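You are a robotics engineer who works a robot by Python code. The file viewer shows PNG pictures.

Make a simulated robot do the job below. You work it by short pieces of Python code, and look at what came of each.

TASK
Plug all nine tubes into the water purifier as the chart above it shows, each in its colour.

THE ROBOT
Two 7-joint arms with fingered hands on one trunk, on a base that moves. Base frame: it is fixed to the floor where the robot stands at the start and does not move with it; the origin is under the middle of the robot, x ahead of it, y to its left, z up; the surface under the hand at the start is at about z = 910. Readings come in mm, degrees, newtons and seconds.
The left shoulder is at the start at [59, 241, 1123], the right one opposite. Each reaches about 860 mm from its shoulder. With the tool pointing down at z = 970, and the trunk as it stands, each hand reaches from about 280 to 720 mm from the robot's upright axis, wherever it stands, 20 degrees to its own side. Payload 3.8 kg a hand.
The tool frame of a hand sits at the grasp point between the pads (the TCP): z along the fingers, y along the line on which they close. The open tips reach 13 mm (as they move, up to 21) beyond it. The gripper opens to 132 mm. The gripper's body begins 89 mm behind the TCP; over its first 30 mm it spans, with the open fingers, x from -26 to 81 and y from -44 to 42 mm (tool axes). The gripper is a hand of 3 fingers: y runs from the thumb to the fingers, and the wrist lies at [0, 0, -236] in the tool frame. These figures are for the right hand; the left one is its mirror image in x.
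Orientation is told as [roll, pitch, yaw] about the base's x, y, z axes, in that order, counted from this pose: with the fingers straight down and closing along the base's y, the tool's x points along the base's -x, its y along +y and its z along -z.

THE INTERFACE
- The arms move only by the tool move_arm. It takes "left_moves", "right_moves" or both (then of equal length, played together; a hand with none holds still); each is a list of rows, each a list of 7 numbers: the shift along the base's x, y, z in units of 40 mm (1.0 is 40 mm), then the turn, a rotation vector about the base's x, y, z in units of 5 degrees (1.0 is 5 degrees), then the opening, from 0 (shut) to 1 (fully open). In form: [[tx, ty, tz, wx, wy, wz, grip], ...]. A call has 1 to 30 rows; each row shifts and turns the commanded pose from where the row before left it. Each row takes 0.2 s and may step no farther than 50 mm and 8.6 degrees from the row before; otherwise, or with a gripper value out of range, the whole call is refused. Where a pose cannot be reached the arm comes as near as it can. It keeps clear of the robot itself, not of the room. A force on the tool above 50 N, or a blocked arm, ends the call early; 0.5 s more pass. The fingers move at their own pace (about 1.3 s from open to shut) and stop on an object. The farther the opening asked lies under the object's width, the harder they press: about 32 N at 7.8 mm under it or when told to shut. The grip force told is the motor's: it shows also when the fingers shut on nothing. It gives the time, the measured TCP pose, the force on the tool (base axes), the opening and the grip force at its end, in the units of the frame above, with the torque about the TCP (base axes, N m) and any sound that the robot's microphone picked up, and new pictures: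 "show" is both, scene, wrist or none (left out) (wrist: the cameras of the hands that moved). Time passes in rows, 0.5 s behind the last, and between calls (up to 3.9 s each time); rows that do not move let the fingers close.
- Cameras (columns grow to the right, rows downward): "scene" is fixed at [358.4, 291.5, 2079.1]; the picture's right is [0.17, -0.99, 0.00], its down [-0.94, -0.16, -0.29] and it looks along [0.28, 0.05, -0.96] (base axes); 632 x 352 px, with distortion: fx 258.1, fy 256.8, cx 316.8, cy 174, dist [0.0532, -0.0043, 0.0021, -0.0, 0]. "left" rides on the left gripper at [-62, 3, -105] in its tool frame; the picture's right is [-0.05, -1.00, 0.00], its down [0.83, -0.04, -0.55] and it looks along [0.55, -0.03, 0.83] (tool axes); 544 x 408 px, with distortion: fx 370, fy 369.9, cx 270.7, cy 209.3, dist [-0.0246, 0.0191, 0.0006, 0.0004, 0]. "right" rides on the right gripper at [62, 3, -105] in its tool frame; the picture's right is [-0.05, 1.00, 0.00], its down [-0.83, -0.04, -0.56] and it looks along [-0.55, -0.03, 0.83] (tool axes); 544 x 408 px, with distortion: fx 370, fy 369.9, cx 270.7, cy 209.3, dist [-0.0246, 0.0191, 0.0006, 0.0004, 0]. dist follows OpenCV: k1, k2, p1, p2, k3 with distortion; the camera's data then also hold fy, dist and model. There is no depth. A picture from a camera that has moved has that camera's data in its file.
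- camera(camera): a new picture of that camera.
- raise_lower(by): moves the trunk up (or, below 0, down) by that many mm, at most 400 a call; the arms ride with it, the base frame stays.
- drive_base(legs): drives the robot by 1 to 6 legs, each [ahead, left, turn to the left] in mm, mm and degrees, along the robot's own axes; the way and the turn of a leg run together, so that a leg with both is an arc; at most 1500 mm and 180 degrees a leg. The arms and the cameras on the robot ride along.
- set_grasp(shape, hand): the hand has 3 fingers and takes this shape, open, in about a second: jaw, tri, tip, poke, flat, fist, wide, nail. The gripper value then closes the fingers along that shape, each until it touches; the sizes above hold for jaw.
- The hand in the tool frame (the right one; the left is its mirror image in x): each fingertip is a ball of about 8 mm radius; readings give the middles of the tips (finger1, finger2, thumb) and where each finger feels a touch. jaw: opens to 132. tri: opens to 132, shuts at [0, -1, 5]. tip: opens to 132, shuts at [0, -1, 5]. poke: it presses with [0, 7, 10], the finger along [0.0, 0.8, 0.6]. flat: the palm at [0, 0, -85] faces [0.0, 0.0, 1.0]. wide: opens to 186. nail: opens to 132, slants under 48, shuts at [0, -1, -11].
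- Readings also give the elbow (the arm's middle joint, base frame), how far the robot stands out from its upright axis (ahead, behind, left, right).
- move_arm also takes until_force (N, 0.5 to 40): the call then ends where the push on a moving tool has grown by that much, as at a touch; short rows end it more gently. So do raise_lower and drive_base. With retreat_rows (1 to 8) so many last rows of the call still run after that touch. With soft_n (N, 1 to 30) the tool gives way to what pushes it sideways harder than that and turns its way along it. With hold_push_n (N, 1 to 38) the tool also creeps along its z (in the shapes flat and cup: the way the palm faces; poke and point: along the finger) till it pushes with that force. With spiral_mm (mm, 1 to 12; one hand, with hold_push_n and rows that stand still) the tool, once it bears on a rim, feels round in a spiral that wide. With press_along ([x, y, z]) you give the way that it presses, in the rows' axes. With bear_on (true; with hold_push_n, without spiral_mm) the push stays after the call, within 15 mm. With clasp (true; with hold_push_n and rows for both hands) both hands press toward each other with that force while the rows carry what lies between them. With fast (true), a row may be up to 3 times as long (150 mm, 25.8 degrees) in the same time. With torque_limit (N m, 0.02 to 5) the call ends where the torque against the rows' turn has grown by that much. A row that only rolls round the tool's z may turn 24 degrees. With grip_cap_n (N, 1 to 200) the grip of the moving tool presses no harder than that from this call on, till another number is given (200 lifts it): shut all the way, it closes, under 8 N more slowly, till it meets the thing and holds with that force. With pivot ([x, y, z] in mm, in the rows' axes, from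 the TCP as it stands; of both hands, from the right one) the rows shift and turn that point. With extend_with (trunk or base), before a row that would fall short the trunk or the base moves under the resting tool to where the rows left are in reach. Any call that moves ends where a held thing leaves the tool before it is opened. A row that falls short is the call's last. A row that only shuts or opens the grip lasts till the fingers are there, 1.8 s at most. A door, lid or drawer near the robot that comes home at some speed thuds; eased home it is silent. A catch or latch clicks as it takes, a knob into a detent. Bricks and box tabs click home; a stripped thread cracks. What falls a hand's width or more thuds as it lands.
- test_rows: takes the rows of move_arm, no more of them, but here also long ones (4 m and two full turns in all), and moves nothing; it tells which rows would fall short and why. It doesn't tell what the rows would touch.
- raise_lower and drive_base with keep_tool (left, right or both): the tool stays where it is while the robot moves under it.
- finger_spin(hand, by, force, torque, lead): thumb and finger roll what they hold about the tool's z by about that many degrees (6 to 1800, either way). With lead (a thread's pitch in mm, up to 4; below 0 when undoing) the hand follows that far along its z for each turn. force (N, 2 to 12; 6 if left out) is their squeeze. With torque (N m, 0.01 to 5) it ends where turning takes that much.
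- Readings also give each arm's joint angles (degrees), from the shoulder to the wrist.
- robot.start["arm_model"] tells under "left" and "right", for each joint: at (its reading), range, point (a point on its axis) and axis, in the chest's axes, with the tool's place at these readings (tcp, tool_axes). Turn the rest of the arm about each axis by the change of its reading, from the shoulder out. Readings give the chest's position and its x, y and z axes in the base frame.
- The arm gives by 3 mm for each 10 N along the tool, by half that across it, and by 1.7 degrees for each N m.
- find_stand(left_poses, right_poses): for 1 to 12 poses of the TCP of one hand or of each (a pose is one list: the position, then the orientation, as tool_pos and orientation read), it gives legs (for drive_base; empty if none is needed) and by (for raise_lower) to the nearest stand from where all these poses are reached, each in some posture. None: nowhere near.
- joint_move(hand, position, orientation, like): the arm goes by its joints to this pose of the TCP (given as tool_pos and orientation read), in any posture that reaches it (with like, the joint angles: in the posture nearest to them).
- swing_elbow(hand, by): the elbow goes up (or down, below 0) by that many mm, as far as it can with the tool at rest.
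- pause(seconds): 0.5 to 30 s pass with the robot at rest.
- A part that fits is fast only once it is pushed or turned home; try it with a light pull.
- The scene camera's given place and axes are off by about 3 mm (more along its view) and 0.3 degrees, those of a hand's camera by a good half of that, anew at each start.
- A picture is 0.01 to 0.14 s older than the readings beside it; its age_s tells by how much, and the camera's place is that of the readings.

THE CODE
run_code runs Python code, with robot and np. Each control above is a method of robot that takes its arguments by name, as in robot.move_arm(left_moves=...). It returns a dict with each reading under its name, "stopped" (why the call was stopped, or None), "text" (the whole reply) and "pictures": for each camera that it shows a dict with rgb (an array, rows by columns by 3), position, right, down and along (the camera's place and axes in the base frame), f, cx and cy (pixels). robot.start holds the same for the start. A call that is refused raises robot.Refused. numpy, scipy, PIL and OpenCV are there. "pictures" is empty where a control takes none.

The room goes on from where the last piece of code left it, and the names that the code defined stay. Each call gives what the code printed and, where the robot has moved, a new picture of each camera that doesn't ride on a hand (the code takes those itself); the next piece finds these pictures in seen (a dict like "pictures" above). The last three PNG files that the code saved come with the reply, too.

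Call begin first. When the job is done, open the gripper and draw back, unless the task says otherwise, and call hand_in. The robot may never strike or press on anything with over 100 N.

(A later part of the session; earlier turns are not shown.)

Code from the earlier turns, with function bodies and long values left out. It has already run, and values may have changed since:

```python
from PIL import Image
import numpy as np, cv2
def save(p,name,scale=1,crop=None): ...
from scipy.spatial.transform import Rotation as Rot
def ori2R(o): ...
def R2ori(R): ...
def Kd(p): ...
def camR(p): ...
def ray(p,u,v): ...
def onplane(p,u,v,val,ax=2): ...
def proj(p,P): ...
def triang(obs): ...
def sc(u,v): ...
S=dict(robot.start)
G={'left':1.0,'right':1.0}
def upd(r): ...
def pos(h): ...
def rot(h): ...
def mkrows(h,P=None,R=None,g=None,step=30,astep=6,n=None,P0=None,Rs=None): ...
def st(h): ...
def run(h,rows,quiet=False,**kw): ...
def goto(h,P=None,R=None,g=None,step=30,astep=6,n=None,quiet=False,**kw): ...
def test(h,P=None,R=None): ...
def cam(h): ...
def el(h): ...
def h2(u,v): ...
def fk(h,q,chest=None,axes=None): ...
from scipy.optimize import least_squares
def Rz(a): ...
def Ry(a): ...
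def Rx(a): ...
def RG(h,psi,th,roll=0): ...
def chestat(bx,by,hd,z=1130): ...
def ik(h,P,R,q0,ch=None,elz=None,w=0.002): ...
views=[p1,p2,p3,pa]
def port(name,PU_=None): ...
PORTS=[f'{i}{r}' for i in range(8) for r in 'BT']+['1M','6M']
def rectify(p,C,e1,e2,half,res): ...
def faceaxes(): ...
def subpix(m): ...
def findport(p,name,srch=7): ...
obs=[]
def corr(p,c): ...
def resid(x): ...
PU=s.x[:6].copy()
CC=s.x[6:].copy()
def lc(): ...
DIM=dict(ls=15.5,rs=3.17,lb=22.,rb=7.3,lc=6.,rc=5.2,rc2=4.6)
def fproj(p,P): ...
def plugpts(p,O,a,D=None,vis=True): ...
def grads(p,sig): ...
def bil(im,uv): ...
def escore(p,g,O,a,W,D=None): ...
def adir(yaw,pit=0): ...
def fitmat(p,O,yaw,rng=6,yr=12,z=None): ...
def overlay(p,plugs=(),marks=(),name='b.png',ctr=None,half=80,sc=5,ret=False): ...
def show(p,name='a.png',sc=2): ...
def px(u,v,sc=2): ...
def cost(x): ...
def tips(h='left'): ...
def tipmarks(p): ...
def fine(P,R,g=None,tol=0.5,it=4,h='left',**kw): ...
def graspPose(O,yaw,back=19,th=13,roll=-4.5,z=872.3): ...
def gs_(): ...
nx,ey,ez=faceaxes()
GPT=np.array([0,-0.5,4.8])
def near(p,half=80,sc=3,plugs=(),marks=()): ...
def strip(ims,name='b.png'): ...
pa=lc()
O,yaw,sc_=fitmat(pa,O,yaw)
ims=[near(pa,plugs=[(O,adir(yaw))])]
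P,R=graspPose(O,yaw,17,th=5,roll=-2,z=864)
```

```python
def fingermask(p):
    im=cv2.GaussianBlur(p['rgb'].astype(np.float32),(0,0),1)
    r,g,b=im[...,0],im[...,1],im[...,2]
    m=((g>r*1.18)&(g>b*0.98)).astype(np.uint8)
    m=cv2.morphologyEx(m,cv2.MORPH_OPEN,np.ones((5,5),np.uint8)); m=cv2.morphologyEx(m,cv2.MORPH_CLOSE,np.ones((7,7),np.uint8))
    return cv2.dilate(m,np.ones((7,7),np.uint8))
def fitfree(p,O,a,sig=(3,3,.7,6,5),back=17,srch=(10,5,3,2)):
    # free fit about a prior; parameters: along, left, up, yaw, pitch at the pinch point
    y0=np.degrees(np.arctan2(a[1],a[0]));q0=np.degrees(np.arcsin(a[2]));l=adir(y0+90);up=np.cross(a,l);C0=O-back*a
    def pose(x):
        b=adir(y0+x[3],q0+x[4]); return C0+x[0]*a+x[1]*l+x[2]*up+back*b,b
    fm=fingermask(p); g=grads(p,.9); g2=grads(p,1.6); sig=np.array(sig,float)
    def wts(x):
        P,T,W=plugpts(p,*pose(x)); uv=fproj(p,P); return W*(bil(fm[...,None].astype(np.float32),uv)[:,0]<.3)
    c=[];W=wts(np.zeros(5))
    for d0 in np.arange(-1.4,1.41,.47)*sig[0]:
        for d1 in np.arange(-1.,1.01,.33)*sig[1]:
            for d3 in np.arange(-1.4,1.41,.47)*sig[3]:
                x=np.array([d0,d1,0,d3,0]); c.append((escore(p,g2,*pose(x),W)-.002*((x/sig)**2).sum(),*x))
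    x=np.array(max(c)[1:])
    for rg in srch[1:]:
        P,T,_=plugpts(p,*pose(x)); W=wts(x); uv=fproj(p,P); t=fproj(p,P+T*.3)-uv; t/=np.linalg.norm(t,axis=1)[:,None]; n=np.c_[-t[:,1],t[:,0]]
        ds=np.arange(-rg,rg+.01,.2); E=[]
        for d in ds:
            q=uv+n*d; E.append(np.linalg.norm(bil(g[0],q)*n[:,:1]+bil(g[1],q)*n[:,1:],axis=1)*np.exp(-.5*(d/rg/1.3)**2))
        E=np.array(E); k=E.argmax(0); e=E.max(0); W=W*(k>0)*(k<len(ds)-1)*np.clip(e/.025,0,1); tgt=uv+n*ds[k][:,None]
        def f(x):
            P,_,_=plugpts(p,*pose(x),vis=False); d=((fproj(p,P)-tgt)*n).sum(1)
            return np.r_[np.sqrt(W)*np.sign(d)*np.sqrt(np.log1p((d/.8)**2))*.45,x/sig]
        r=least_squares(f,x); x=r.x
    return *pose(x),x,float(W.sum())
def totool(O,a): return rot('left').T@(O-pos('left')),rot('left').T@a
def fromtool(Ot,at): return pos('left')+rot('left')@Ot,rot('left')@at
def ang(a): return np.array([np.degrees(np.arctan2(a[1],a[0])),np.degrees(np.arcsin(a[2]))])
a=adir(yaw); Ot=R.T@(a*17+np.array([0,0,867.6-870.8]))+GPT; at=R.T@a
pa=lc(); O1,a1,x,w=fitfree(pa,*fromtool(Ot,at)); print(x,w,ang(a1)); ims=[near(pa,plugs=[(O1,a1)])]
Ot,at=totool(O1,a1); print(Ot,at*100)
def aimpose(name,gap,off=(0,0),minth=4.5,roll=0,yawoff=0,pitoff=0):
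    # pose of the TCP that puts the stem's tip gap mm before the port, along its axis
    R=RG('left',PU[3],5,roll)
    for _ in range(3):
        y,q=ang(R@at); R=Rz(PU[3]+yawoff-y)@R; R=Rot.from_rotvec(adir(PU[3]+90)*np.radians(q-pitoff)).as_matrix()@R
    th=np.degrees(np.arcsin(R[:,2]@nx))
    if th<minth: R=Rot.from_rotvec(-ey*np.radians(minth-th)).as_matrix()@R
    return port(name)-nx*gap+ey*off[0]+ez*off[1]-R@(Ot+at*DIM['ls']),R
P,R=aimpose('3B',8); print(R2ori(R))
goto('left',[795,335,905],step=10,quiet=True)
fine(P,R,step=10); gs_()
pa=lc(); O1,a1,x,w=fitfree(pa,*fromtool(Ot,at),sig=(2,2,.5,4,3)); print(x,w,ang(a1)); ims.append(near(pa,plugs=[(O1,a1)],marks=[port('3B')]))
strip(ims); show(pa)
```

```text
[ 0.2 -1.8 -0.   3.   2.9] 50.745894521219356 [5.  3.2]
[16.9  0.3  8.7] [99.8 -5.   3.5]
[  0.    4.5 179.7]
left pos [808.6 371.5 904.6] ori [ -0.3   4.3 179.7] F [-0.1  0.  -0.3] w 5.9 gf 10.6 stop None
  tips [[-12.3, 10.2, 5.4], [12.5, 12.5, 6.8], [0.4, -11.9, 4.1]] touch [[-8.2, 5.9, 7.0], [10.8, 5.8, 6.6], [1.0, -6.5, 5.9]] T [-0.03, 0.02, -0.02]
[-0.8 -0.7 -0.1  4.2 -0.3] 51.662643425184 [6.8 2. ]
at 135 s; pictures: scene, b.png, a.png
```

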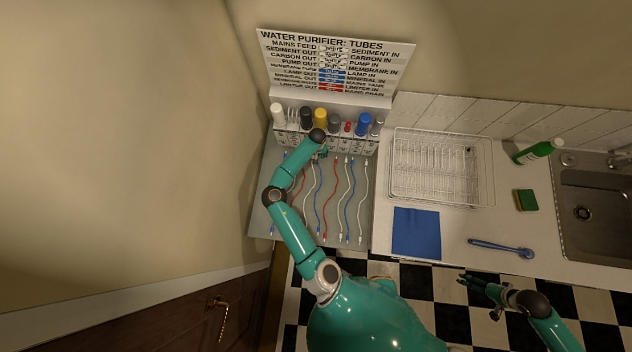

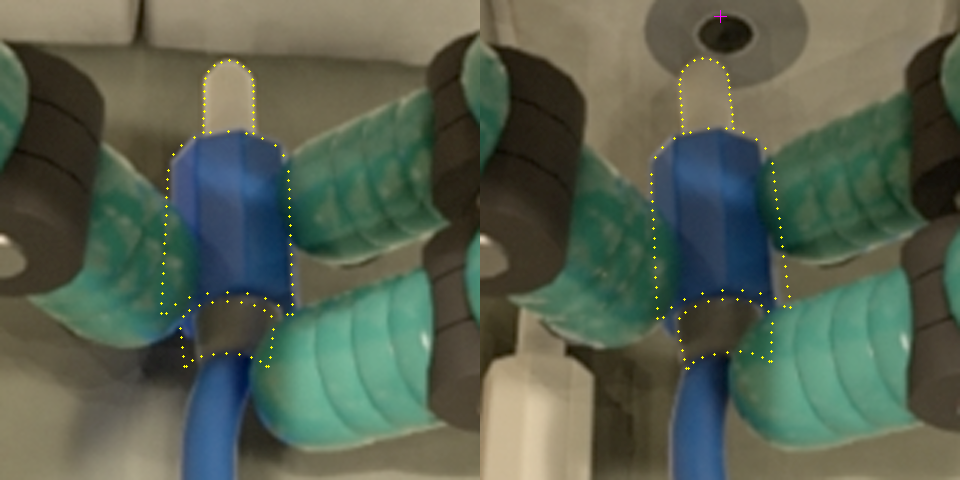

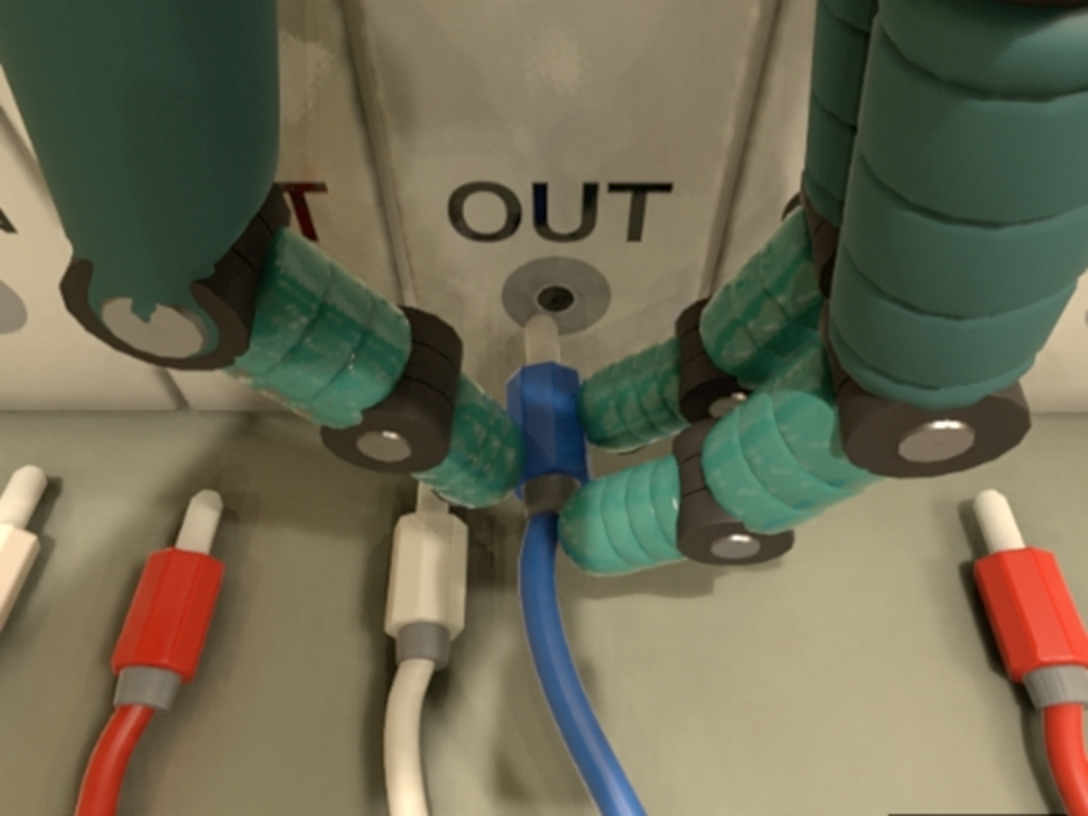

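```python
raw=[]
def lc(keep=False):
    p=cam('left')
    if keep: raw.append(p)
    return corr(p,CC)
lc(True)
for P,th in [([790,372,960],10),([750,360,910],25),([790,345,1000],20),([770,380,930],5),([800,340,915],12)]:
    goto('left',P,RG('left',0,th),step=15,quiet=True); upd(robot.pause(seconds=0.5)); p=lc(True)
    O1,a1,x,w=fitfree(p,*fromtool(Ot,at),sig=(2,2,.5,4,3)); print(x,w,S['left_gripper_width'],S['left_gripper_force'])
def getobs(vs):
    ob=[]
    for k,p in enumerate(vs):
        for n in PORTS:
            f=findport(corr(p,CC),n)
            if f and f[1]>0.9: ob.append((k,n,f[0]))
    return ob
obs2=getobs(raw); print([(k,n) for k,n,_ in obs2])
def resid2(x):
    c=x[6:12]; vs=[corr(p,c) for p in views]; v2=[corr(p,c) for p in raw]; q2=x[:6]+np.r_[x[12:16],0,0]
    return np.concatenate([proj(vs[k],port(n,x[:6]))[0]-uv for k,n,uv in obs]+[proj(v2[k],port(n,q2))[0]-uv for k,n,uv in obs2]+[x[6:9]/3,x[9:12]/0.4])
s2=least_squares(resid2,np.r_[PU,CC,0,0,0,0],loss='soft_l1'); print(np.round(s2.x,2).tolist())
for k in range(len(raw)):
    print(k,np.mean([s2.fun[2*(i+len(obs)):2*(i+len(obs))+2] for i,o in enumerate(obs2) if o[0]==k],axis=0))
```

```text
[-0.4  0.1 -0.1  4.7  1. ] 47.28892846241944 5.9 10.4
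[-0.7 -0.8 -0.1  5.7  1.5] 50.06004035490615 5.8 10.4
[-1.8  1.3 -0.  -0.7  1.5] 44.987645735934905 5.7 5.3
[-1.6 -1.1 -0.1 -3.1 -1.9] 14.38695914545062 0.0 15.5
[0.6 1.4 0.  4.9 0.4] 20.62757893643946 0.0 15.3
[(0, '3B'), (1, '1B'), (1, '3T'), (2, '3B'), (3, '1B'), (3, '2B'), (3, '3B'), (3, '5B')]
[850.43, 341.77, 899.41, 2.63, 59.95, 45.22, 0.53, -1.04, 1.09, -0.42, 0.05, -0.27, -1.16, -0.12, -0.68, 0.01]
0 [0.7 1.4]
1 [ 0.5 -0.1]
2 [ 0.7 -1.2]
3 [-0.9 -0.2]
numpy/_core/fromnumeric.py:3860: RuntimeWarning: Mean of empty slice.
  return _methods._mean(a, axis=axis, dtype=dtype,
numpy/_core/_methods.py:144: RuntimeWarning: invalid value encountered in scalar divide
  ret = ret.dtype.type(ret / rcount)
4 nan
5 nan
at 147 s; pictures: scene
```

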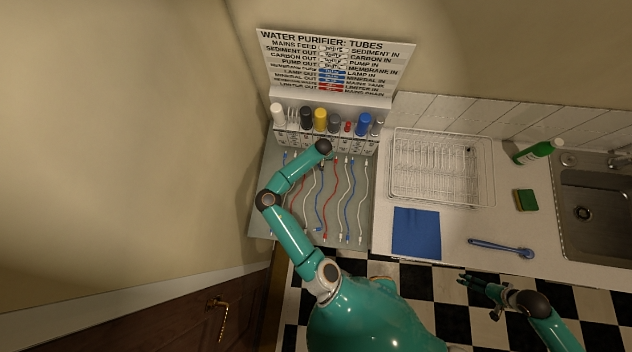

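```python
ims=[near(p,half=80,sc=2) for p in raw]
Image.fromarray(np.vstack([np.hstack(ims[:3]),np.hstack(ims[3:])])).save('b.png')
goto('left',[740,340,1000],RG('left',2.5,5),g=0.6); pa=lc(True); show(pa)
save(cam('scene'),'c.png',7,(245,135,385,255))
```

```text
left pos [ 741.1  340.2 1000.6] ori [   0.2    5.2 -177.6] F [ 0.   0.2 -0.1] w 78.6 gf 0.1 stop None
at 150 s; pictures: scene, b.png, a.png, c.png
```

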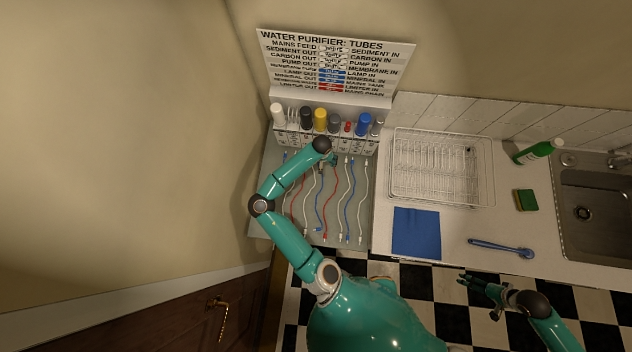

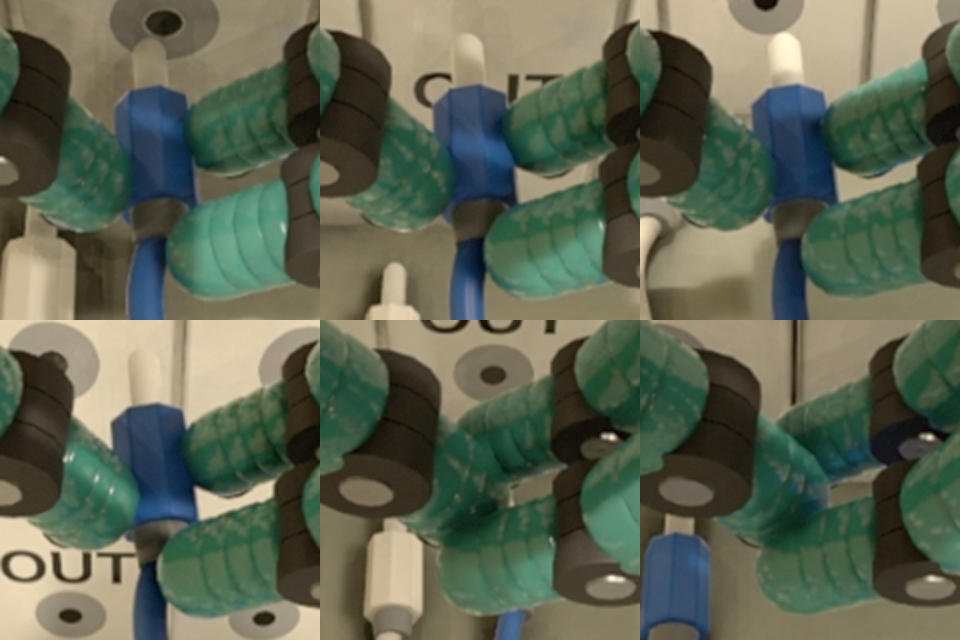

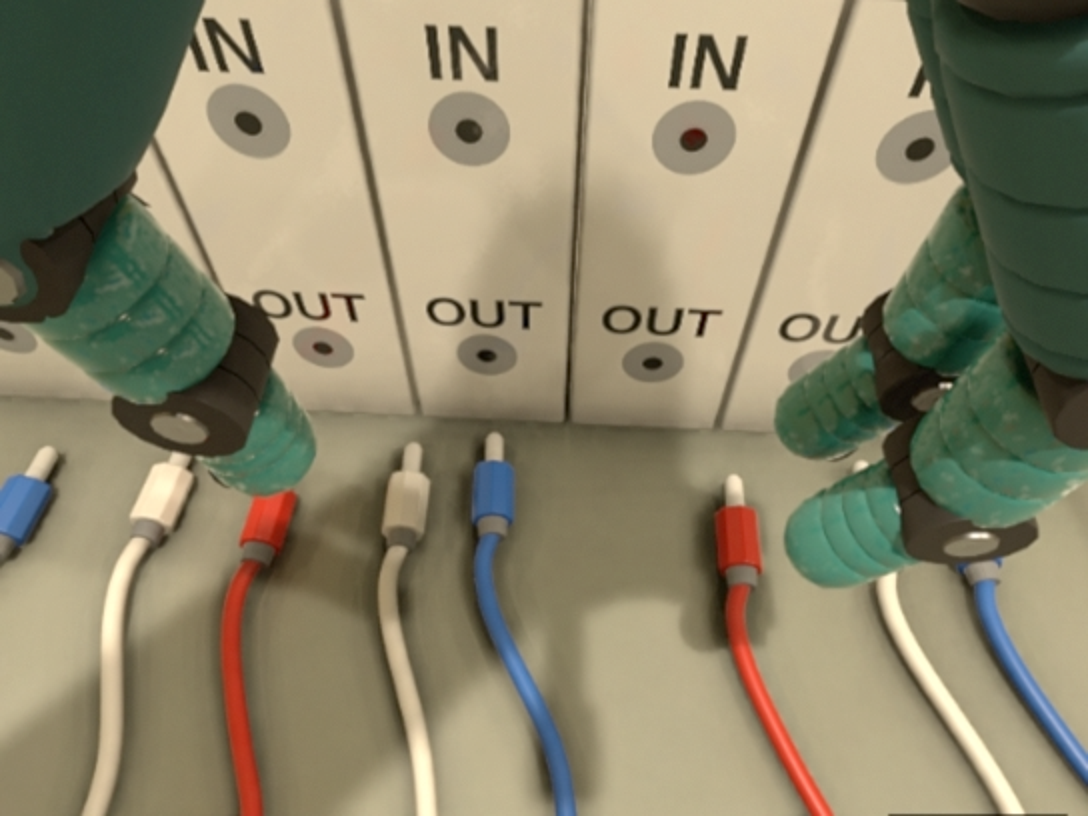

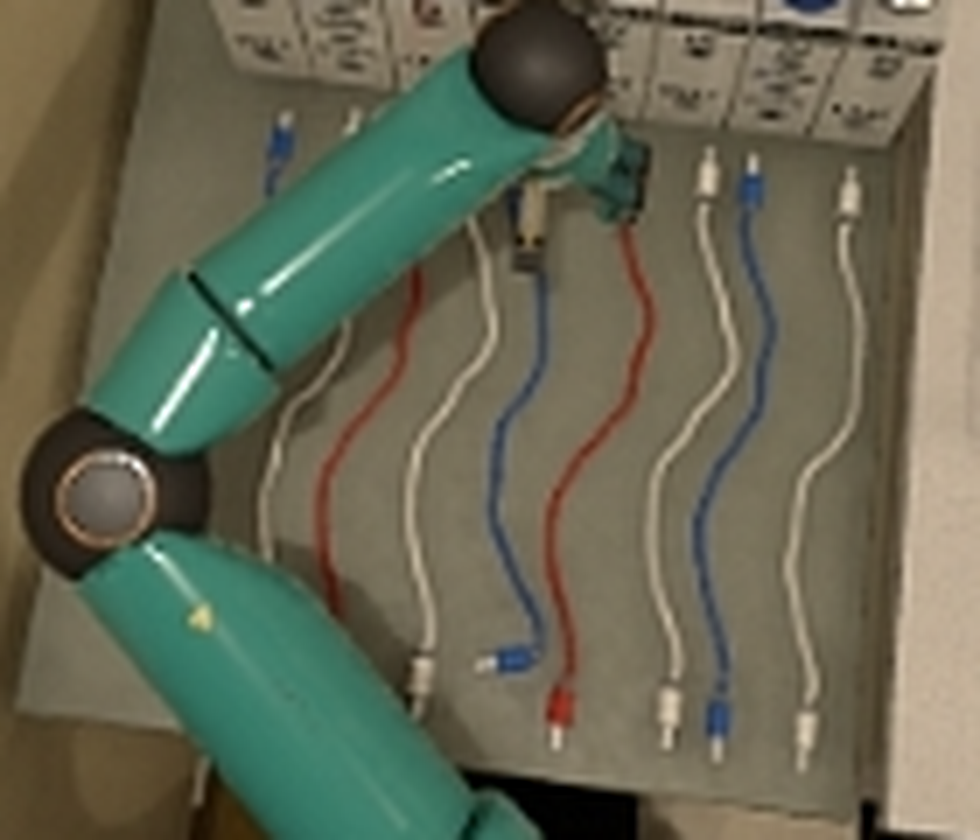

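```python
raw=[raw[0],raw[1],raw[2],raw[3],raw[6]]
for P,ps_,th in [([800,372,905],2.5,5),([800,372,995],2.5,5),([760,430,1000],2.5,25),([795,480,990],2.5,5),([795,490,910],2.5,5),([760,330,915],15,25),([805,250,910],2.5,5),([805,200,995],2.5,5),([770,240,1060],-10,20)]:
    goto('left',P,RG('left',ps_,th),g=0.6,step=25,quiet=True); upd(robot.pause(seconds=0.6)); p=lc(True); print(P,S['left_elbow'])
obs2=getobs(raw); print([(k,n) for k,n,_ in obs2])
s2=least_squares(resid2,s2.x,loss='soft_l1'); print(np.round(s2.x,2).tolist())
for k in range(len(raw)):
    l=[s2.fun[2*(i+len(obs)):2*(i+len(obs))+2] for i,o in enumerate(obs2) if o[0]==k]
    if l: print(k,np.mean(l,axis=0))
```

```text
[800, 372, 905] [506.2, 485.7, 1166.0]
[800, 372, 995] [507.6, 483.7, 1192.3]
[760, 430, 1000] [385.3, 536.1, 1262.1]
[795, 480, 990] [477.5, 504.5, 1198.5]
[795, 490, 910] [480.0, 508.1, 1175.5]
[760, 330, 915] [463.9, 513.1, 1200.6]
[805, 250, 910] [548.7, 439.6, 1149.8]
[805, 200, 995] [568.5, 396.9, 1168.1]
[770, 240, 1060] [505.8, 479.4, 1209.2]
[(0, '3B'), (1, '1B'), (1, '3T'), (2, '3B'), (3, '1B'), (3, '2B'), (3, '3B'), (3, '5B'), (4, '2B'), (4, '2T'), (4, '3B'), (4, '3T'), (4, '4B'), (4, '4T'), (5, '3B'), (6, '1B'), (6, '2B'), (6, '3B'), (6, '3T'), (6, '4B'), (7, '0B'), (7, '1B'), (7, '1T'), (7, '2B'), (7, '2T'), (7, '3B'), (7, '3T'), (7, '1M'), (8, '1B'), (8, '1T'), (8, '2B'), (8, '2T'), (8, '1M'), (9, '1B'), (9, '1M'), (10, '2B'), (10, '3B'), (10, '4B'), (11, '5B'), (12, '5B'), (12, '6B'), (12, '6T'), (12, '6M'), (13, '3B'), (13, '4B'), (13, '5B'), (13, '5T'), (13, '6B'), (13, '6T'), (13, '6M')]
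[850.26, 341.83, 899.96, 2.67, 59.91, 45.27, 0.81, 0.3, 0.62, -0.19, 0.01, -0.32, -0.61, 0.36, 0.11, 0.21]
0 [1.5 2.3]
1 [1.4 1.1]
2 [1.2 0.2]
3 [-0.   1.1]
4 [ 0.1 -2.5]
5 [-1.3 -0.6]
6 [-2.   2.1]
7 [ 1.3 -1.2]
8 [-0.3  0.1]
9 [0.1 0.2]
10 [-2.4  0.6]
11 [-0.4  0.2]
12 [ 2.2 -0.5]
13 [-1. -0.]
at 167 s; pictures: scene
```

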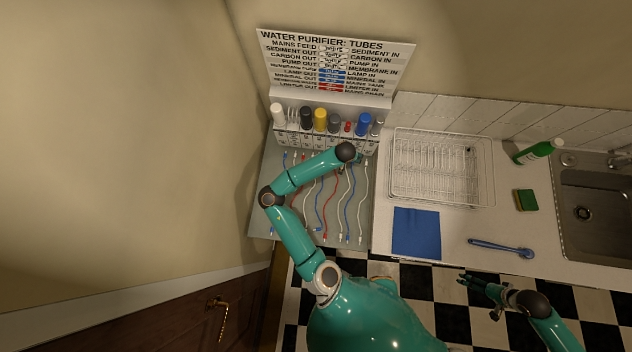

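```python
CC=s2.x[6:12].copy(); PU=s2.x[:6]+np.r_[s2.x[12:16],0,0]; nx,ey,ez=faceaxes(); ZP=868.2
GJ=np.array([0,-0.5,4.8]); GN=np.array([0,-0.8,-11.3])
def shape(s):
    global GPT
    upd(robot.set_grasp(shape=s,hand='left')); G['left']=1; GPT=GN if s=='nail' else GJ
def gp(): return pos('left')+rot('left')@GPT
def setgrip(g,n=1,**kw): return run('left',[[0,0,0,0,0,0,g]]*n,quiet=True,**kw)
def approach(O,yaw,back=17,th=5,roll=-2,g=0.2,rng=6):
    P,R=graspPose(O,yaw,back,th,roll,z=892)
    goto('left',P+[0,0,12],R,g=g,quiet=True,step=25); goto('left',P,R,quiet=True)
    p=lc(); O,yaw,sc_=fitmat(p,O,yaw,rng=rng); print('fit',O,round(yaw,1),round(sc_,3))
    P,R=graspPose(O,yaw,back,th,roll,z=878); goto('left',P,R,quiet=True,step=4,until_force=3)
    p=lc(); O,yaw,sc_=fitmat(p,O,yaw,rng=2,yr=6); print('fit',O,round(yaw,1),round(sc_,3))
    im=near(p,plugs=[(O,adir(yaw))])
    P,R=graspPose(O,yaw,back,th,roll,z=875); goto('left',P,R,quiet=True,step=2,until_force=3)
    P,R=graspPose(O,yaw,back,th,roll,z=863); goto('left',P,R,step=1,until_force=2); print('gp',gp(),S.get('left_touch'))
    return O,yaw,im
O,yaw,im=approach(np.array([812,277,ZP]),2.5)
ims=[im]
setgrip(0,4,grip_cap_n=8,hold_push_n=2); gs_(); ims.append(near(lc()))
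goto('left',pos('left')+[0,0,4],step=2)
goto('left',pos('left')+[-12,22,0],step=8)
goto('left',pos('left')+[0,0,-5],step=2,until_force=2); ims.append(near(lc()))
setgrip(0.2); goto('left',pos('left')+[-10,0,50]); strip(ims); show(lc())
```

```text
fit [811.3 278.8 868.2] 1.4 0.238
fit [810.3 277.6 868.2] 1.0 0.259
left pos [793.5 279.2 876. ] ori [   2.1    5.1 -179.1] F [ 0.8 -0.2  0.3] w 26.3 gf 0.1 stop stopped in row 7 (left hand): the force on the tool changed by as much as was asked; the commanded pose now lies on the row's line, as far along as the tool got
gp [793.9 279.5 871.2] [None, None, [-5.2, -25.1, 13.8]]
  tips [[-11.5, 10.5, 5.3], [12.3, 12.3, 5.1], [-0.3, -14.2, 3.8]] touch [[-11.1, 5.5, 5.6], [11.1, 6.2, 7.5], [0.5, -6.3, 5.9]] T [-0.01, 0.0, 0.0]
left pos [793.4 275.9 878.6] ori [   2.1    5.1 -179.1] F [ 0.2  0.5 -1.1] w 8.4 gf 7.6 stop None
left pos [781.6 300.6 878.8] ori [   2.1    5.1 -179. ] F [-0.9  0.2 -0.7] w 8.4 gf 7.8 stop None
left pos [782.2 301.1 875.7] ori [   2.1    5.2 -179.1] F [-0.2 -0.7  2. ] w 8.4 gf 7.8 stop None
left pos [771.7 301.9 922.4] ori [   2.1    5.2 -179.1] F [ 0.5 -1.   0.4] w 25.2 gf 0.1 stop None
at 181 s; pictures: scene, b.png, a.png
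```

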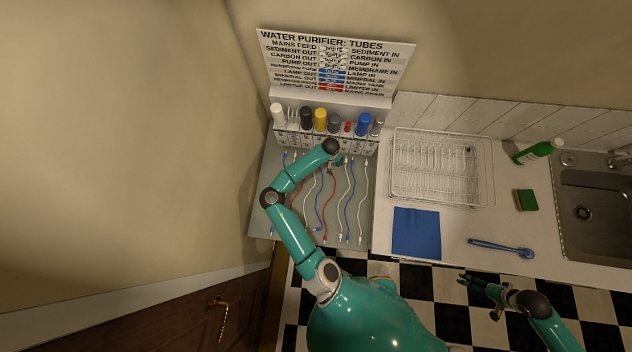

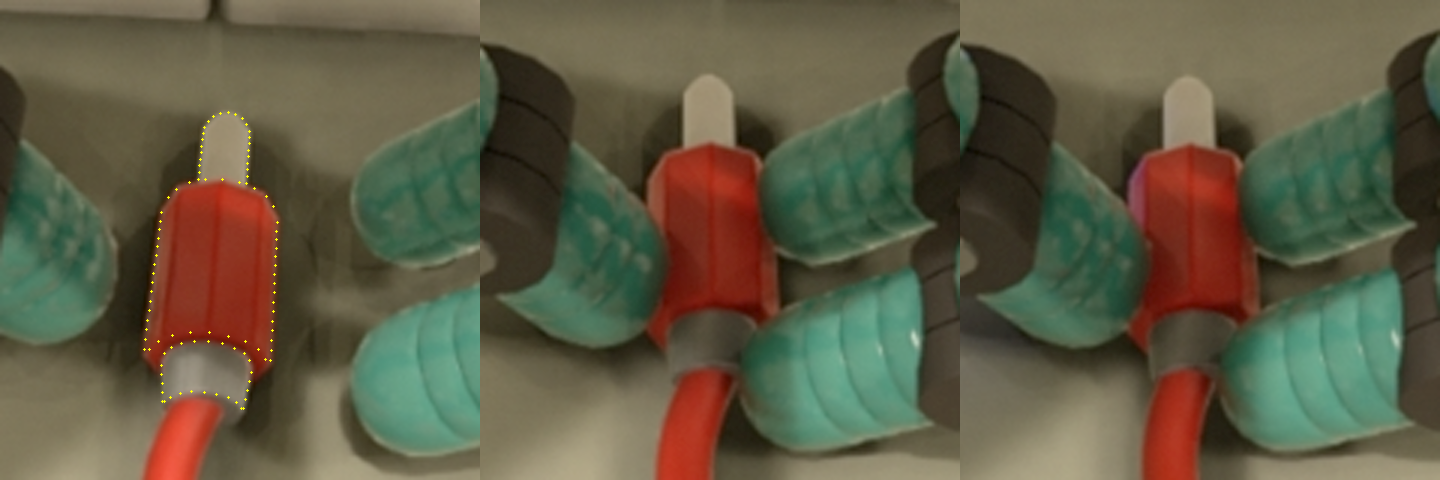

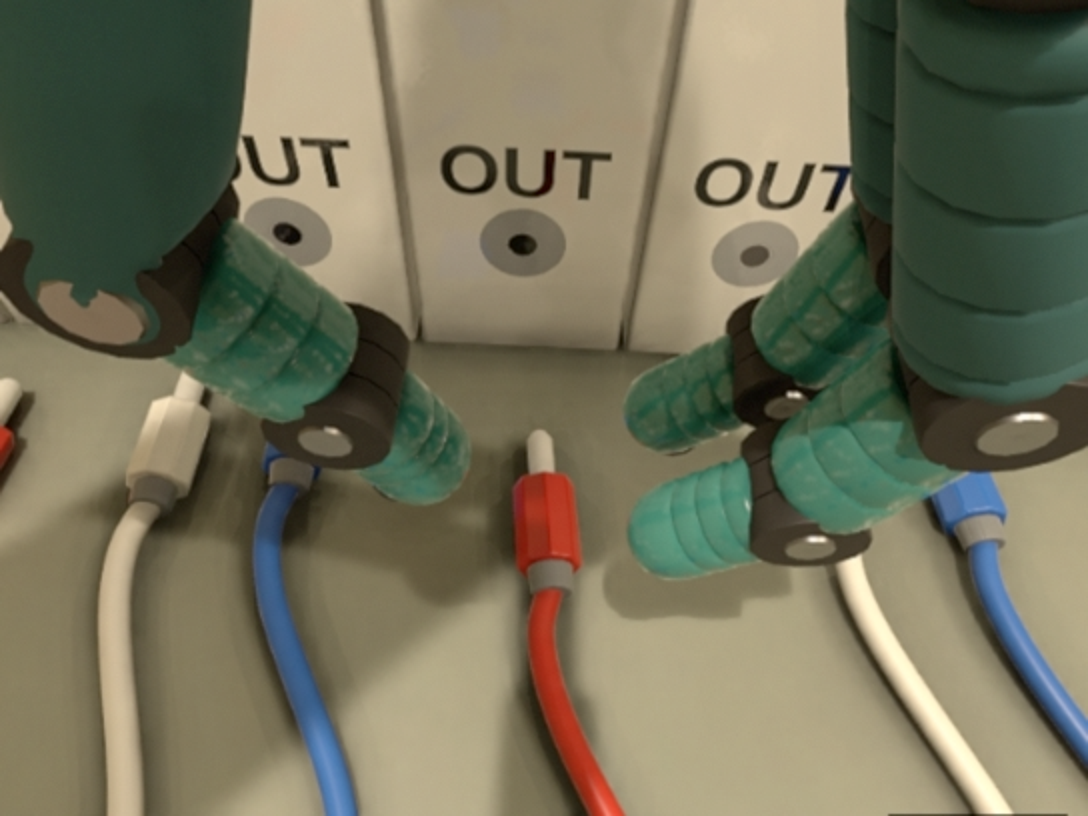

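```python
shape('nail'); setgrip(0.2)
O,yaw,im=approach(np.array([799,301,ZP]),3,th=5,roll=-2)
ims=[im]
setgrip(0,5,grip_cap_n=10,hold_push_n=3); gs_(); print(gp()); ims.append(near(lc()))
goto('left',pos('left')+[0,0,20],step=4); gs_(); ims.append(near(lc()))
setgrip(0,5,grip_cap_n=25); st('left'); gs_(); ims.append(near(lc()))
upd(robot.pause(seconds=8)); st('left'); gs_(); ims.append(near(lc()))
strip(ims[:3],'a.png'); strip(ims[2:])
```

```text
fit [797.2 301.5 868.2] 8.1 0.247
fit [797.1 302.5 868.2] 8.0 0.248
left pos [781.1 298.9 858.2] ori [   2.2    5.  -171.7] F [-0.1 -0.2  0.2] w 27.0 gf 0.0 stop stopped in row 8 (left hand): the force on the tool changed by as much as was asked; the commanded pose now lies on the row's line, as far along as the tool got
gp [780.  300.  869.4] [None, None, [-4.1, -20.2, -2.2]]
  tips [[-11.6, 10.3, -11.8], [12.9, 10.7, -10.8], [0.0, -13.6, -12.8]] touch [[-9.2, 5.1, -10.2], [10.3, 5.6, -9.7], [-0.2, -7.5, -12.0]] T [0.0, 0.01, -0.03]
[779.7 299.  867.1]
left pos [781.2 296.9 876.9] ori [   2.2    5.1 -171.7] F [ 0.3 -0.5 -0.2] w 8.1 gf 6.8 stop None
  tips [[-12.6, 9.5, -11.2], [11.8, 11.4, -11.0], [-0.5, -14.4, -13.1]] touch [[-8.1, 5.0, -10.0], [11.4, 7.1, -9.3], [-0.2, -8.2, -10.9]] T [0.0, 0.03, 0.01]
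left pos [781.1 297.1 876.9] ori [   2.2    5.  -171.7] F [-0.4  0.5  0.5] w 6.8 gf 17.5 stop None
  tips [[-11.4, 9.3, -11.5], [11.5, 10.9, -11.2], [-0.2, -13.6, -12.7]] touch [[-8.0, 5.0, -10.0], [11.0, 5.5, -10.1], [0.5, -7.9, -10.6]] T [0.0, -0.03, 0.02]
left pos [781.1 297.1 876.8] ori [   2.2    5.  -171.7] F [ 0.6  0.  -0.4] w 6.8 gf 17.4 stop None
  tips [[-11.4, 9.3, -11.5], [11.5, 10.9, -11.2], [-0.2, -13.6, -12.7]] touch [[-7.8, 5.0, -10.4], [10.4, 6.6, -9.9], [0.6, -8.0, -10.7]] T [-0.01, -0.03, 0.01]
at 204 s; pictures: scene, a.png, b.png
```

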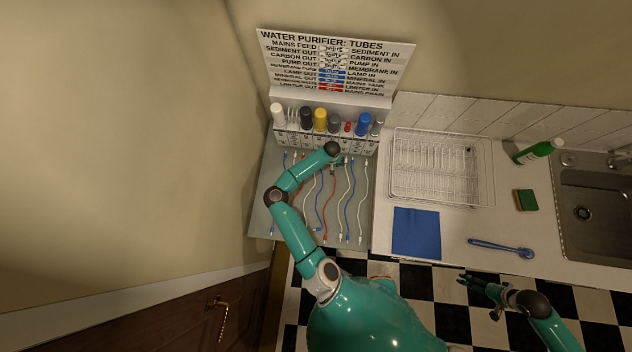

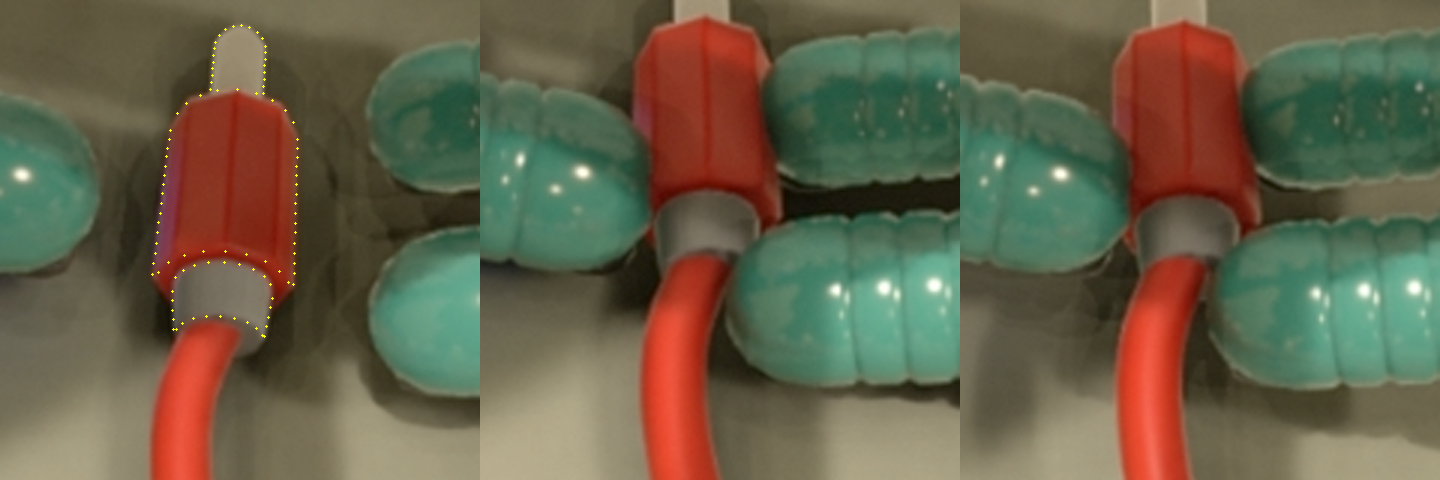

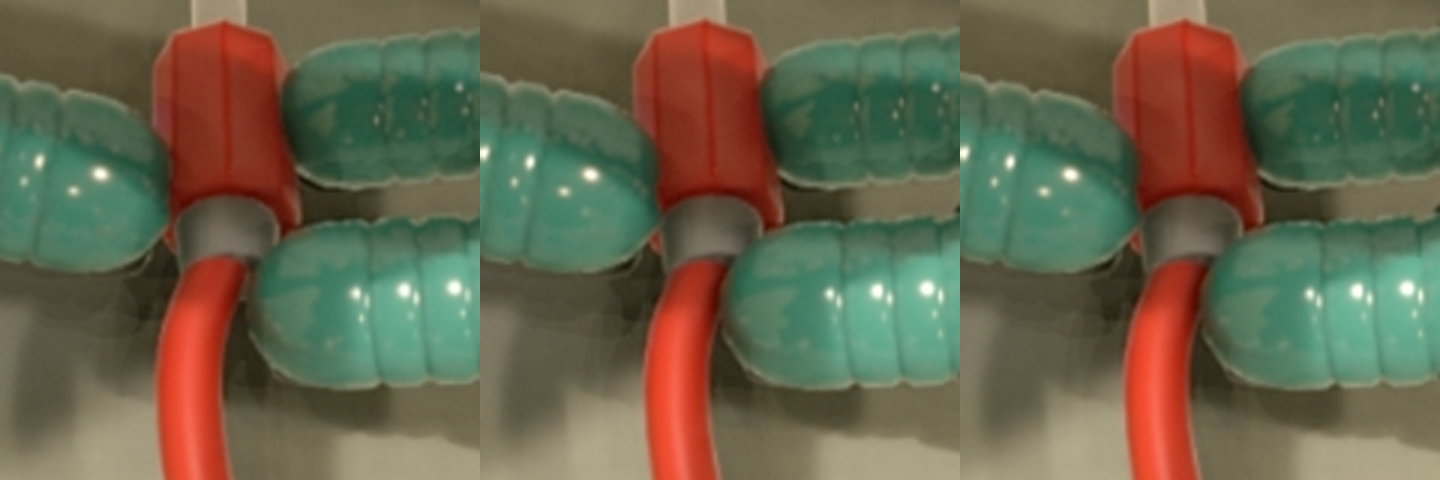

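```python
def near(p,half=80,sc=3,plugs=(),marks=()):
    return overlay(p,plugs,marks,ctr=(268,190 if S['left_shape']=='jaw' else 222),half=half,sc=sc,ret=True)
def laydown(g=0.2):
    P=pos('left'); goto('left',P+[0,0,874-gp()[2]],step=8,until_force=3,quiet=True)
    if not S['stopped']: goto('left',pos('left')+[0,0,-8],step=1.5,until_force=1.5,quiet=True)
    setgrip(g,2); goto('left',pos('left')+[0,0,12],step=4,quiet=True); goto('left',pos('left')+[0,0,35])
goto('left',pos('left')+[0,-3,0],RG('left',2.7,5,-2))
laydown()
goto('left',[720,430,1000],RG('left',2.7,5),g=0.6); el('left')
goto('left',[740,520,1000],RG('left',10,5)); el('left')
pa=lc(); show(pa)
```

```text
left pos [782.5 295.  874.9] ori [   1.9    5.1 -177.2] F [0.  0.1 0. ] w 6.7 gf 17.1 stop None
left pos [781.9 296.9 905.9] ori [   1.9    5.1 -177.1] F [-0.5 -0.5 -0.3] w 26.6 gf 0.1 stop None
left pos [ 721.3  426.6 1000.4] ori [   0.2    4.9 -177.3] F [-0.4 -0.3 -0.4] w 78.6 gf 0.1 stop None
  elbow [418.0, 529.0, 1240.9] joints [66.6, 114.2, -49.5, 93.6, -71.3, 82.4, 118.1] out [460.0, 280.0, 630.0, 599.0] chest [149.6, 54.4, 1128.6] [129.4, 57.3, -22.0]
left pos [739.8 524.1 999.6] ori [  -0.1    4.9 -170.2] F [-0.2 -0.4 -0.1] w 78.6 gf 0.0 stop None
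  elbow [420.3, 530.2, 1239.0] joints [63.1, 114.2, -52.5, 76.7, -68.9, 82.3, 107.2] out [448.0, 280.0, 722.0, 598.0] chest [149.7, 54.4, 1128.6] [129.4, 57.3, -21.9]
at 213 s; pictures: scene, a.png
```

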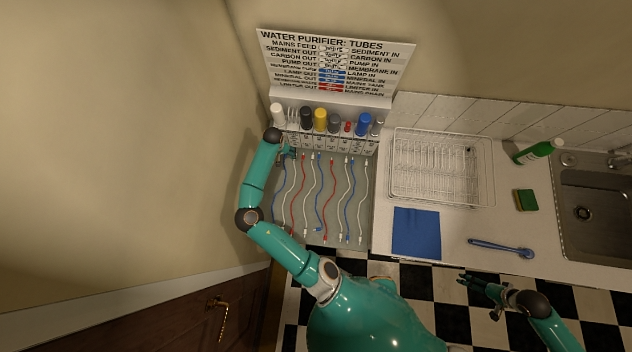

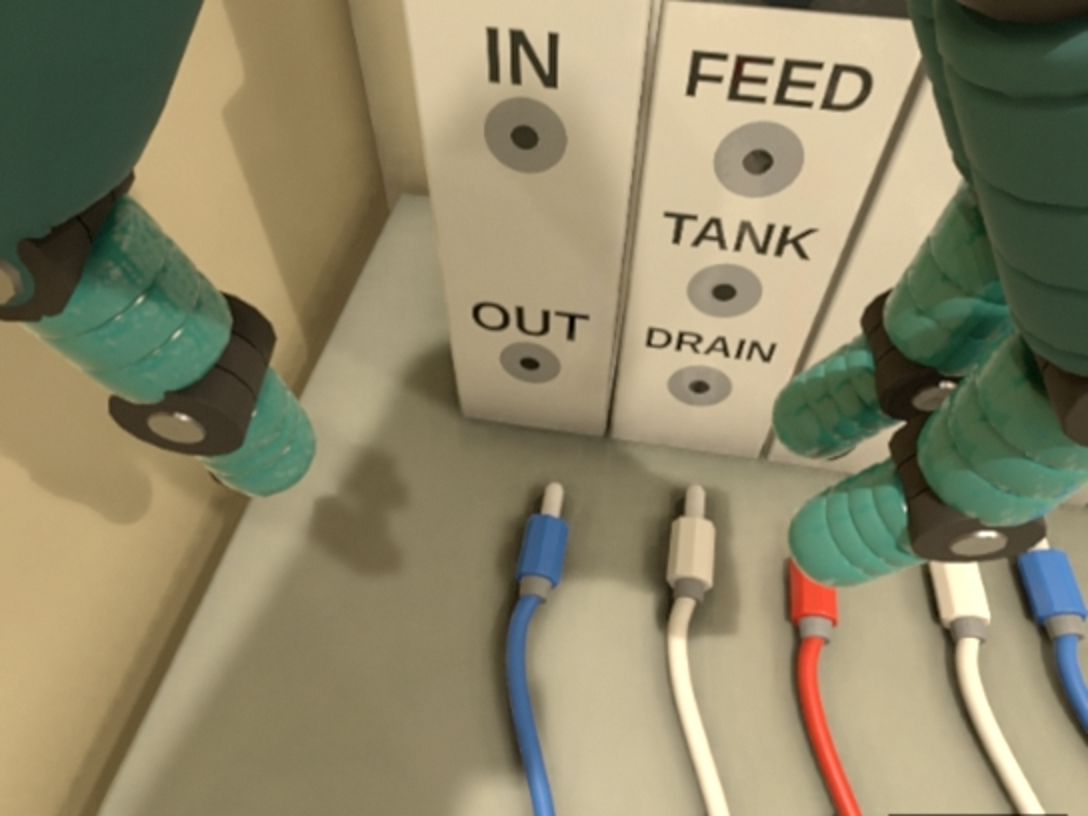

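```python
for uv in [(100,812),(250,500),(400,197)]: print('edge',onplane(pa,*px(*uv),861))
def plugat(p,uvtip,uvrear,rng=4):
    A=onplane(p,*px(*uvtip),ZP);B=onplane(p,*px(*uvrear),ZP);d=(A-B)/np.linalg.norm(A-B)
    O,y,s_=fitmat(p,(A+B)/2+d*5.5,ang(d)[0],rng=rng); print('plug',O,round(y,1),round(s_,3),'len',round(np.linalg.norm(A-B),1)); return O,y
T0=plugat(pa,(555,483),(532,597)); T1=plugat(pa,(695,487),(687,600))
```

```text
edge [680.1 639.3 861. ]
edge [783.9 645.5 861. ]
edge [970.5 654.7 861. ]
plug [795.6 535.2 868.2] 2.7 0.221 len 44.7
plug [806.2 485.3 868.2] 2.4 0.257 len 44.2
at 213 s; pictures: none, as the robot has not moved
```

```python
def guard():
    e=S['left_elbow']; lim=626+(e[0]-420)*0.05-80
    if e[1]>lim-5: print('ELBOW NEAR WALL',e,lim)
    return e[1]<lim
def jawmove(O,yaw,d,dyaw=0,g=0.19,lift=4,gout=None):
    O,yaw,im=approach(O,yaw,g=g,rng=4); guard()
    setgrip(0,4,grip_cap_n=7,hold_push_n=2); im2=near(lc())
    goto('left',pos('left')+[0,0,lift],step=3,quiet=True)
    goto('left',pos('left')+[d[0],d[1],0],Rz(dyaw)@rot('left'),step=10,until_force=5); guard()
    laydown(g if gout is None else gout)
    return O+[d[0],d[1],0],yaw+dyaw,[im,im2]
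goto('left',[760,500,960],RG('left',2.7,5),quiet=True); shape('jaw'); setgrip(0.19)
O,y,ims=jawmove(*T0,(-10,42),gout=0.16); el('left')
O,y,ims2=jawmove(*T1,(-12,30),g=0.17)
strip(ims+ims2[1:])
goto('left',[760,500,960],RG('left',2.7,5),quiet=True); shape('nail'); pa=lc(); show(pa)
```

```text
fit [795.5 535.  868.2] 2.4 0.217
fit [794.  535.4 868.2] 2.4 0.233
left pos [776.8 534.7 875.9] ori [   2.     5.2 -177.2] F [ 0.  -0.7  2. ] w 23.7 gf 0.1 stop stopped in row 8 (left hand): the force on the tool changed by as much as was asked; the commanded pose now lies on the row's line, as far along as the tool got
gp [777.2 535.1 871.1] [None, None, [-5.5, -23.4, 14.7]]
left pos [766.5 574.7 877.9] ori [   2.1    5.  -177.5] F [-0.3  0.6 -0.6] w 5.6 gf 4.8 stop None
left pos [765.5 577.7 923.1] ori [   2.     5.  -177.5] F [ 0.6  0.5 -0.6] w 22.0 gf 0.1 stop None
  elbow [454.9, 524.4, 1195.7] joints [55.2, 104.6, -53.7, 58.5, -65.1, 76.3, 85.6] out [439.0, 280.0, 776.0, 598.0] chest [149.7, 54.5, 1128.6] [129.4, 57.3, -21.9]
fit [804.8 485.  868.2] 2.3 0.244
fit [804.7 485.1 868.2] 2.1 0.273
left pos [787.8 484.  875.6] ori [   2.1    4.7 -177.5] F [-0.6  0.5 -0.6] w 22.5 gf 0.0 stop stopped in row 5 (left hand): the force on the tool changed by as much as was asked; the commanded pose now lies on the row's line, as far along as the tool got
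gp [788.2 484.3 870.8] [[-8.5, 7.0, 6.6], [11.2, 6.4, 8.8], [0.6, -5.1, 7.0]]
left pos [774.6 514.3 879.6] ori [   2.1    4.7 -177.5] F [0.6 0.2 0.9] w 6.9 gf 7.1 stop None
left pos [775.9 514.1 920.8] ori [   2.1    4.7 -177.5] F [ 0.7  0.3 -0.1] w 21.7 gf 0.0 stop None
at 250 s; pictures: scene, b.png, a.png
```

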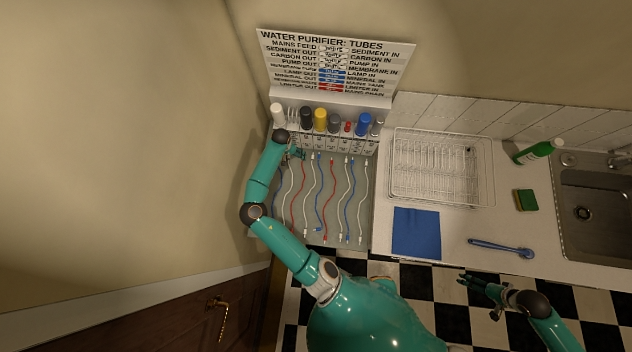

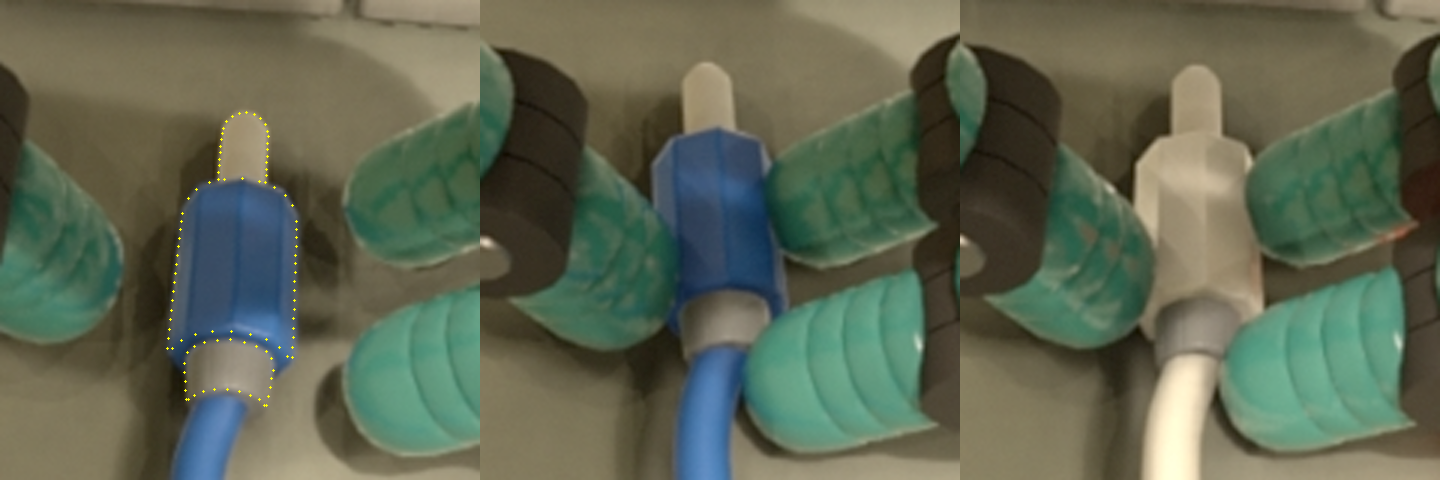

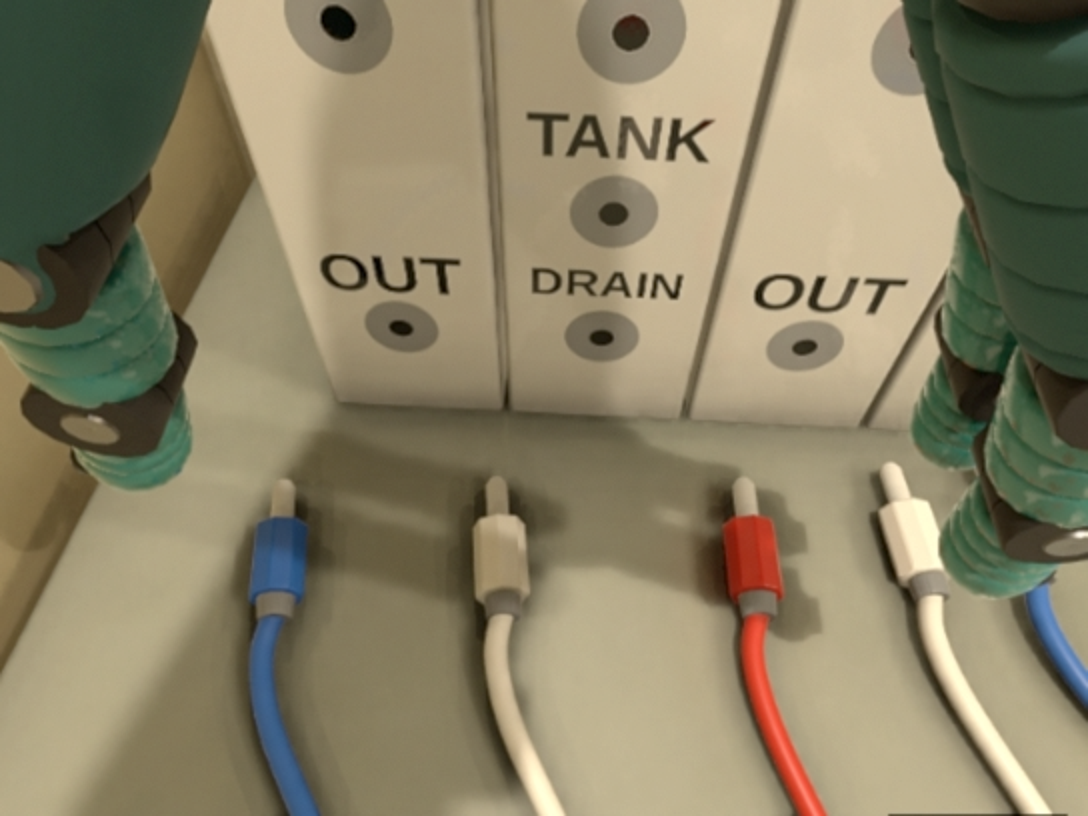

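```python
def nailpick(O,yaw,back=17.5,g=0.19,cap=22,lift=22):
    global Ot,at
    O,yaw,im=approach(O,yaw,back=back,g=g,rng=4); guard(); ims=[im]
    if gp()[2]>871.8: print('HAND TOO HIGH'); strip(ims); return None
    setgrip(0,5,grip_cap_n=10,hold_push_n=3)
    a=adir(yaw); Og=gp()+a*back; Og[2]=ZP
    p=lc(); O1,a1,x,w=fitfree(p,Og,a,sig=(2,2,.3,5,1.5)); Ot,at=totool(O1,a1); print('closed',x,round(w),Ot,at*100); ims.append(near(p,plugs=[(O1,a1)],half=80))
    goto('left',pos('left')+[0,0,lift],step=5,quiet=True); setgrip(0,3,grip_cap_n=cap); st('left'); gs_()
    ims.append(refit()); return ims
def refit(marks=(),sig=(1.5,1.5,.5,3,2)):
    global Ot,at,LP
    LP=p=lc(); O1,a1,x,w=fitfree(p,*fromtool(Ot,at),sig=sig); Ot,at=totool(O1,a1); print('refit',x,round(w),Ot,at*100)
    return near(p,plugs=[(O1,a1)],marks=marks)
def near(p,half=80,sc=3,plugs=(),marks=()):
    return overlay(p,plugs,marks,ctr=(268,190 if S['left_shape']=='jaw' else 238),half=half,sc=sc,ret=True)
def tippos():
    O,a=fromtool(Ot,at); return O+a*DIM['ls']
def rel(X,name):
    d=X-port(name); return np.array([d@nx,d@ey,d@ez])
T1=plugat(pa,(497,476),(502,615)); setgrip(0.19)
ims=nailpick(*T1)
P,R=aimpose('0B',7,minth=5.0); print(R2ori(R))
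goto('left',P-nx*15,R,step=12,quiet=True); fine(P,R,step=5,until_force=3); guard()
ims.append(refit(marks=[port('0B')])); f=findport(LP,'0B',srch=4); print(f[1],rel(f[2],'0B'),rel(tippos(),'0B'))
strip(ims[:2],'a.png'); strip(ims[2:])
```

```text
plug [795.  517.  868.2] 11.1 0.246 len 44.5
fit [794.1 516.2 868.2] 11.0 0.272
fit [793.5 517.7 868.2] 11.0 0.284
left pos [778.9 512.5 858. ] ori [   2.1    5.4 -169. ] F [-0.1 -1.1  1.3] w 25.1 gf 0.0 stop stopped in row 10 (left hand): the force on the tool changed by as much as was asked; the commanded pose now lies on the row's line, as far along as the tool got
gp [777.6 513.5 869.2] [[-15.7, 16.2, -3.9], None, [-3.7, -16.9, -2.4]]
closed [ 1.  -0.1  0.1  3.8  0.7] 57 [18.3 -1.9 -9.3] [99.5 -6.9  7.9]
left pos [778.4 512.8 877.3] ori [   2.1    5.4 -169. ] F [-0.6 -0.6  0.8] w 7.8 gf 21.8 stop None
  tips [[-12.2, 9.9, -12.5], [11.8, 11.4, -11.4], [-0.2, -14.3, -13.5]] touch [[-10.0, 5.4, -10.8], [11.8, 6.4, -9.3], [-0.5, -8.0, -10.5]] T [0.05, -0.02, 0.01]
refit [-0.9  1.2  0.   1.   1.4] 56 [17.4 -3.3 -9.9] [99.5 -8.6  5.4]
[ -0.    5.  177.9]
left pos [799.6 548.9 889.4] ori [ -0.1   5.5 178.1] F [ 0.6 -1.  -0.1] w 7.3 gf 22.2 stop None
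refit [-0.6 -1.4 -0.  -0.  -0.2] 56 [16.9 -1.9 -9.8] [99.5 -8.6  5.7]
0.862738 [-0.  -0.3  0.7] [-7.1 -0.2  1.4]
at 268 s; pictures: scene, a.png, b.png
```

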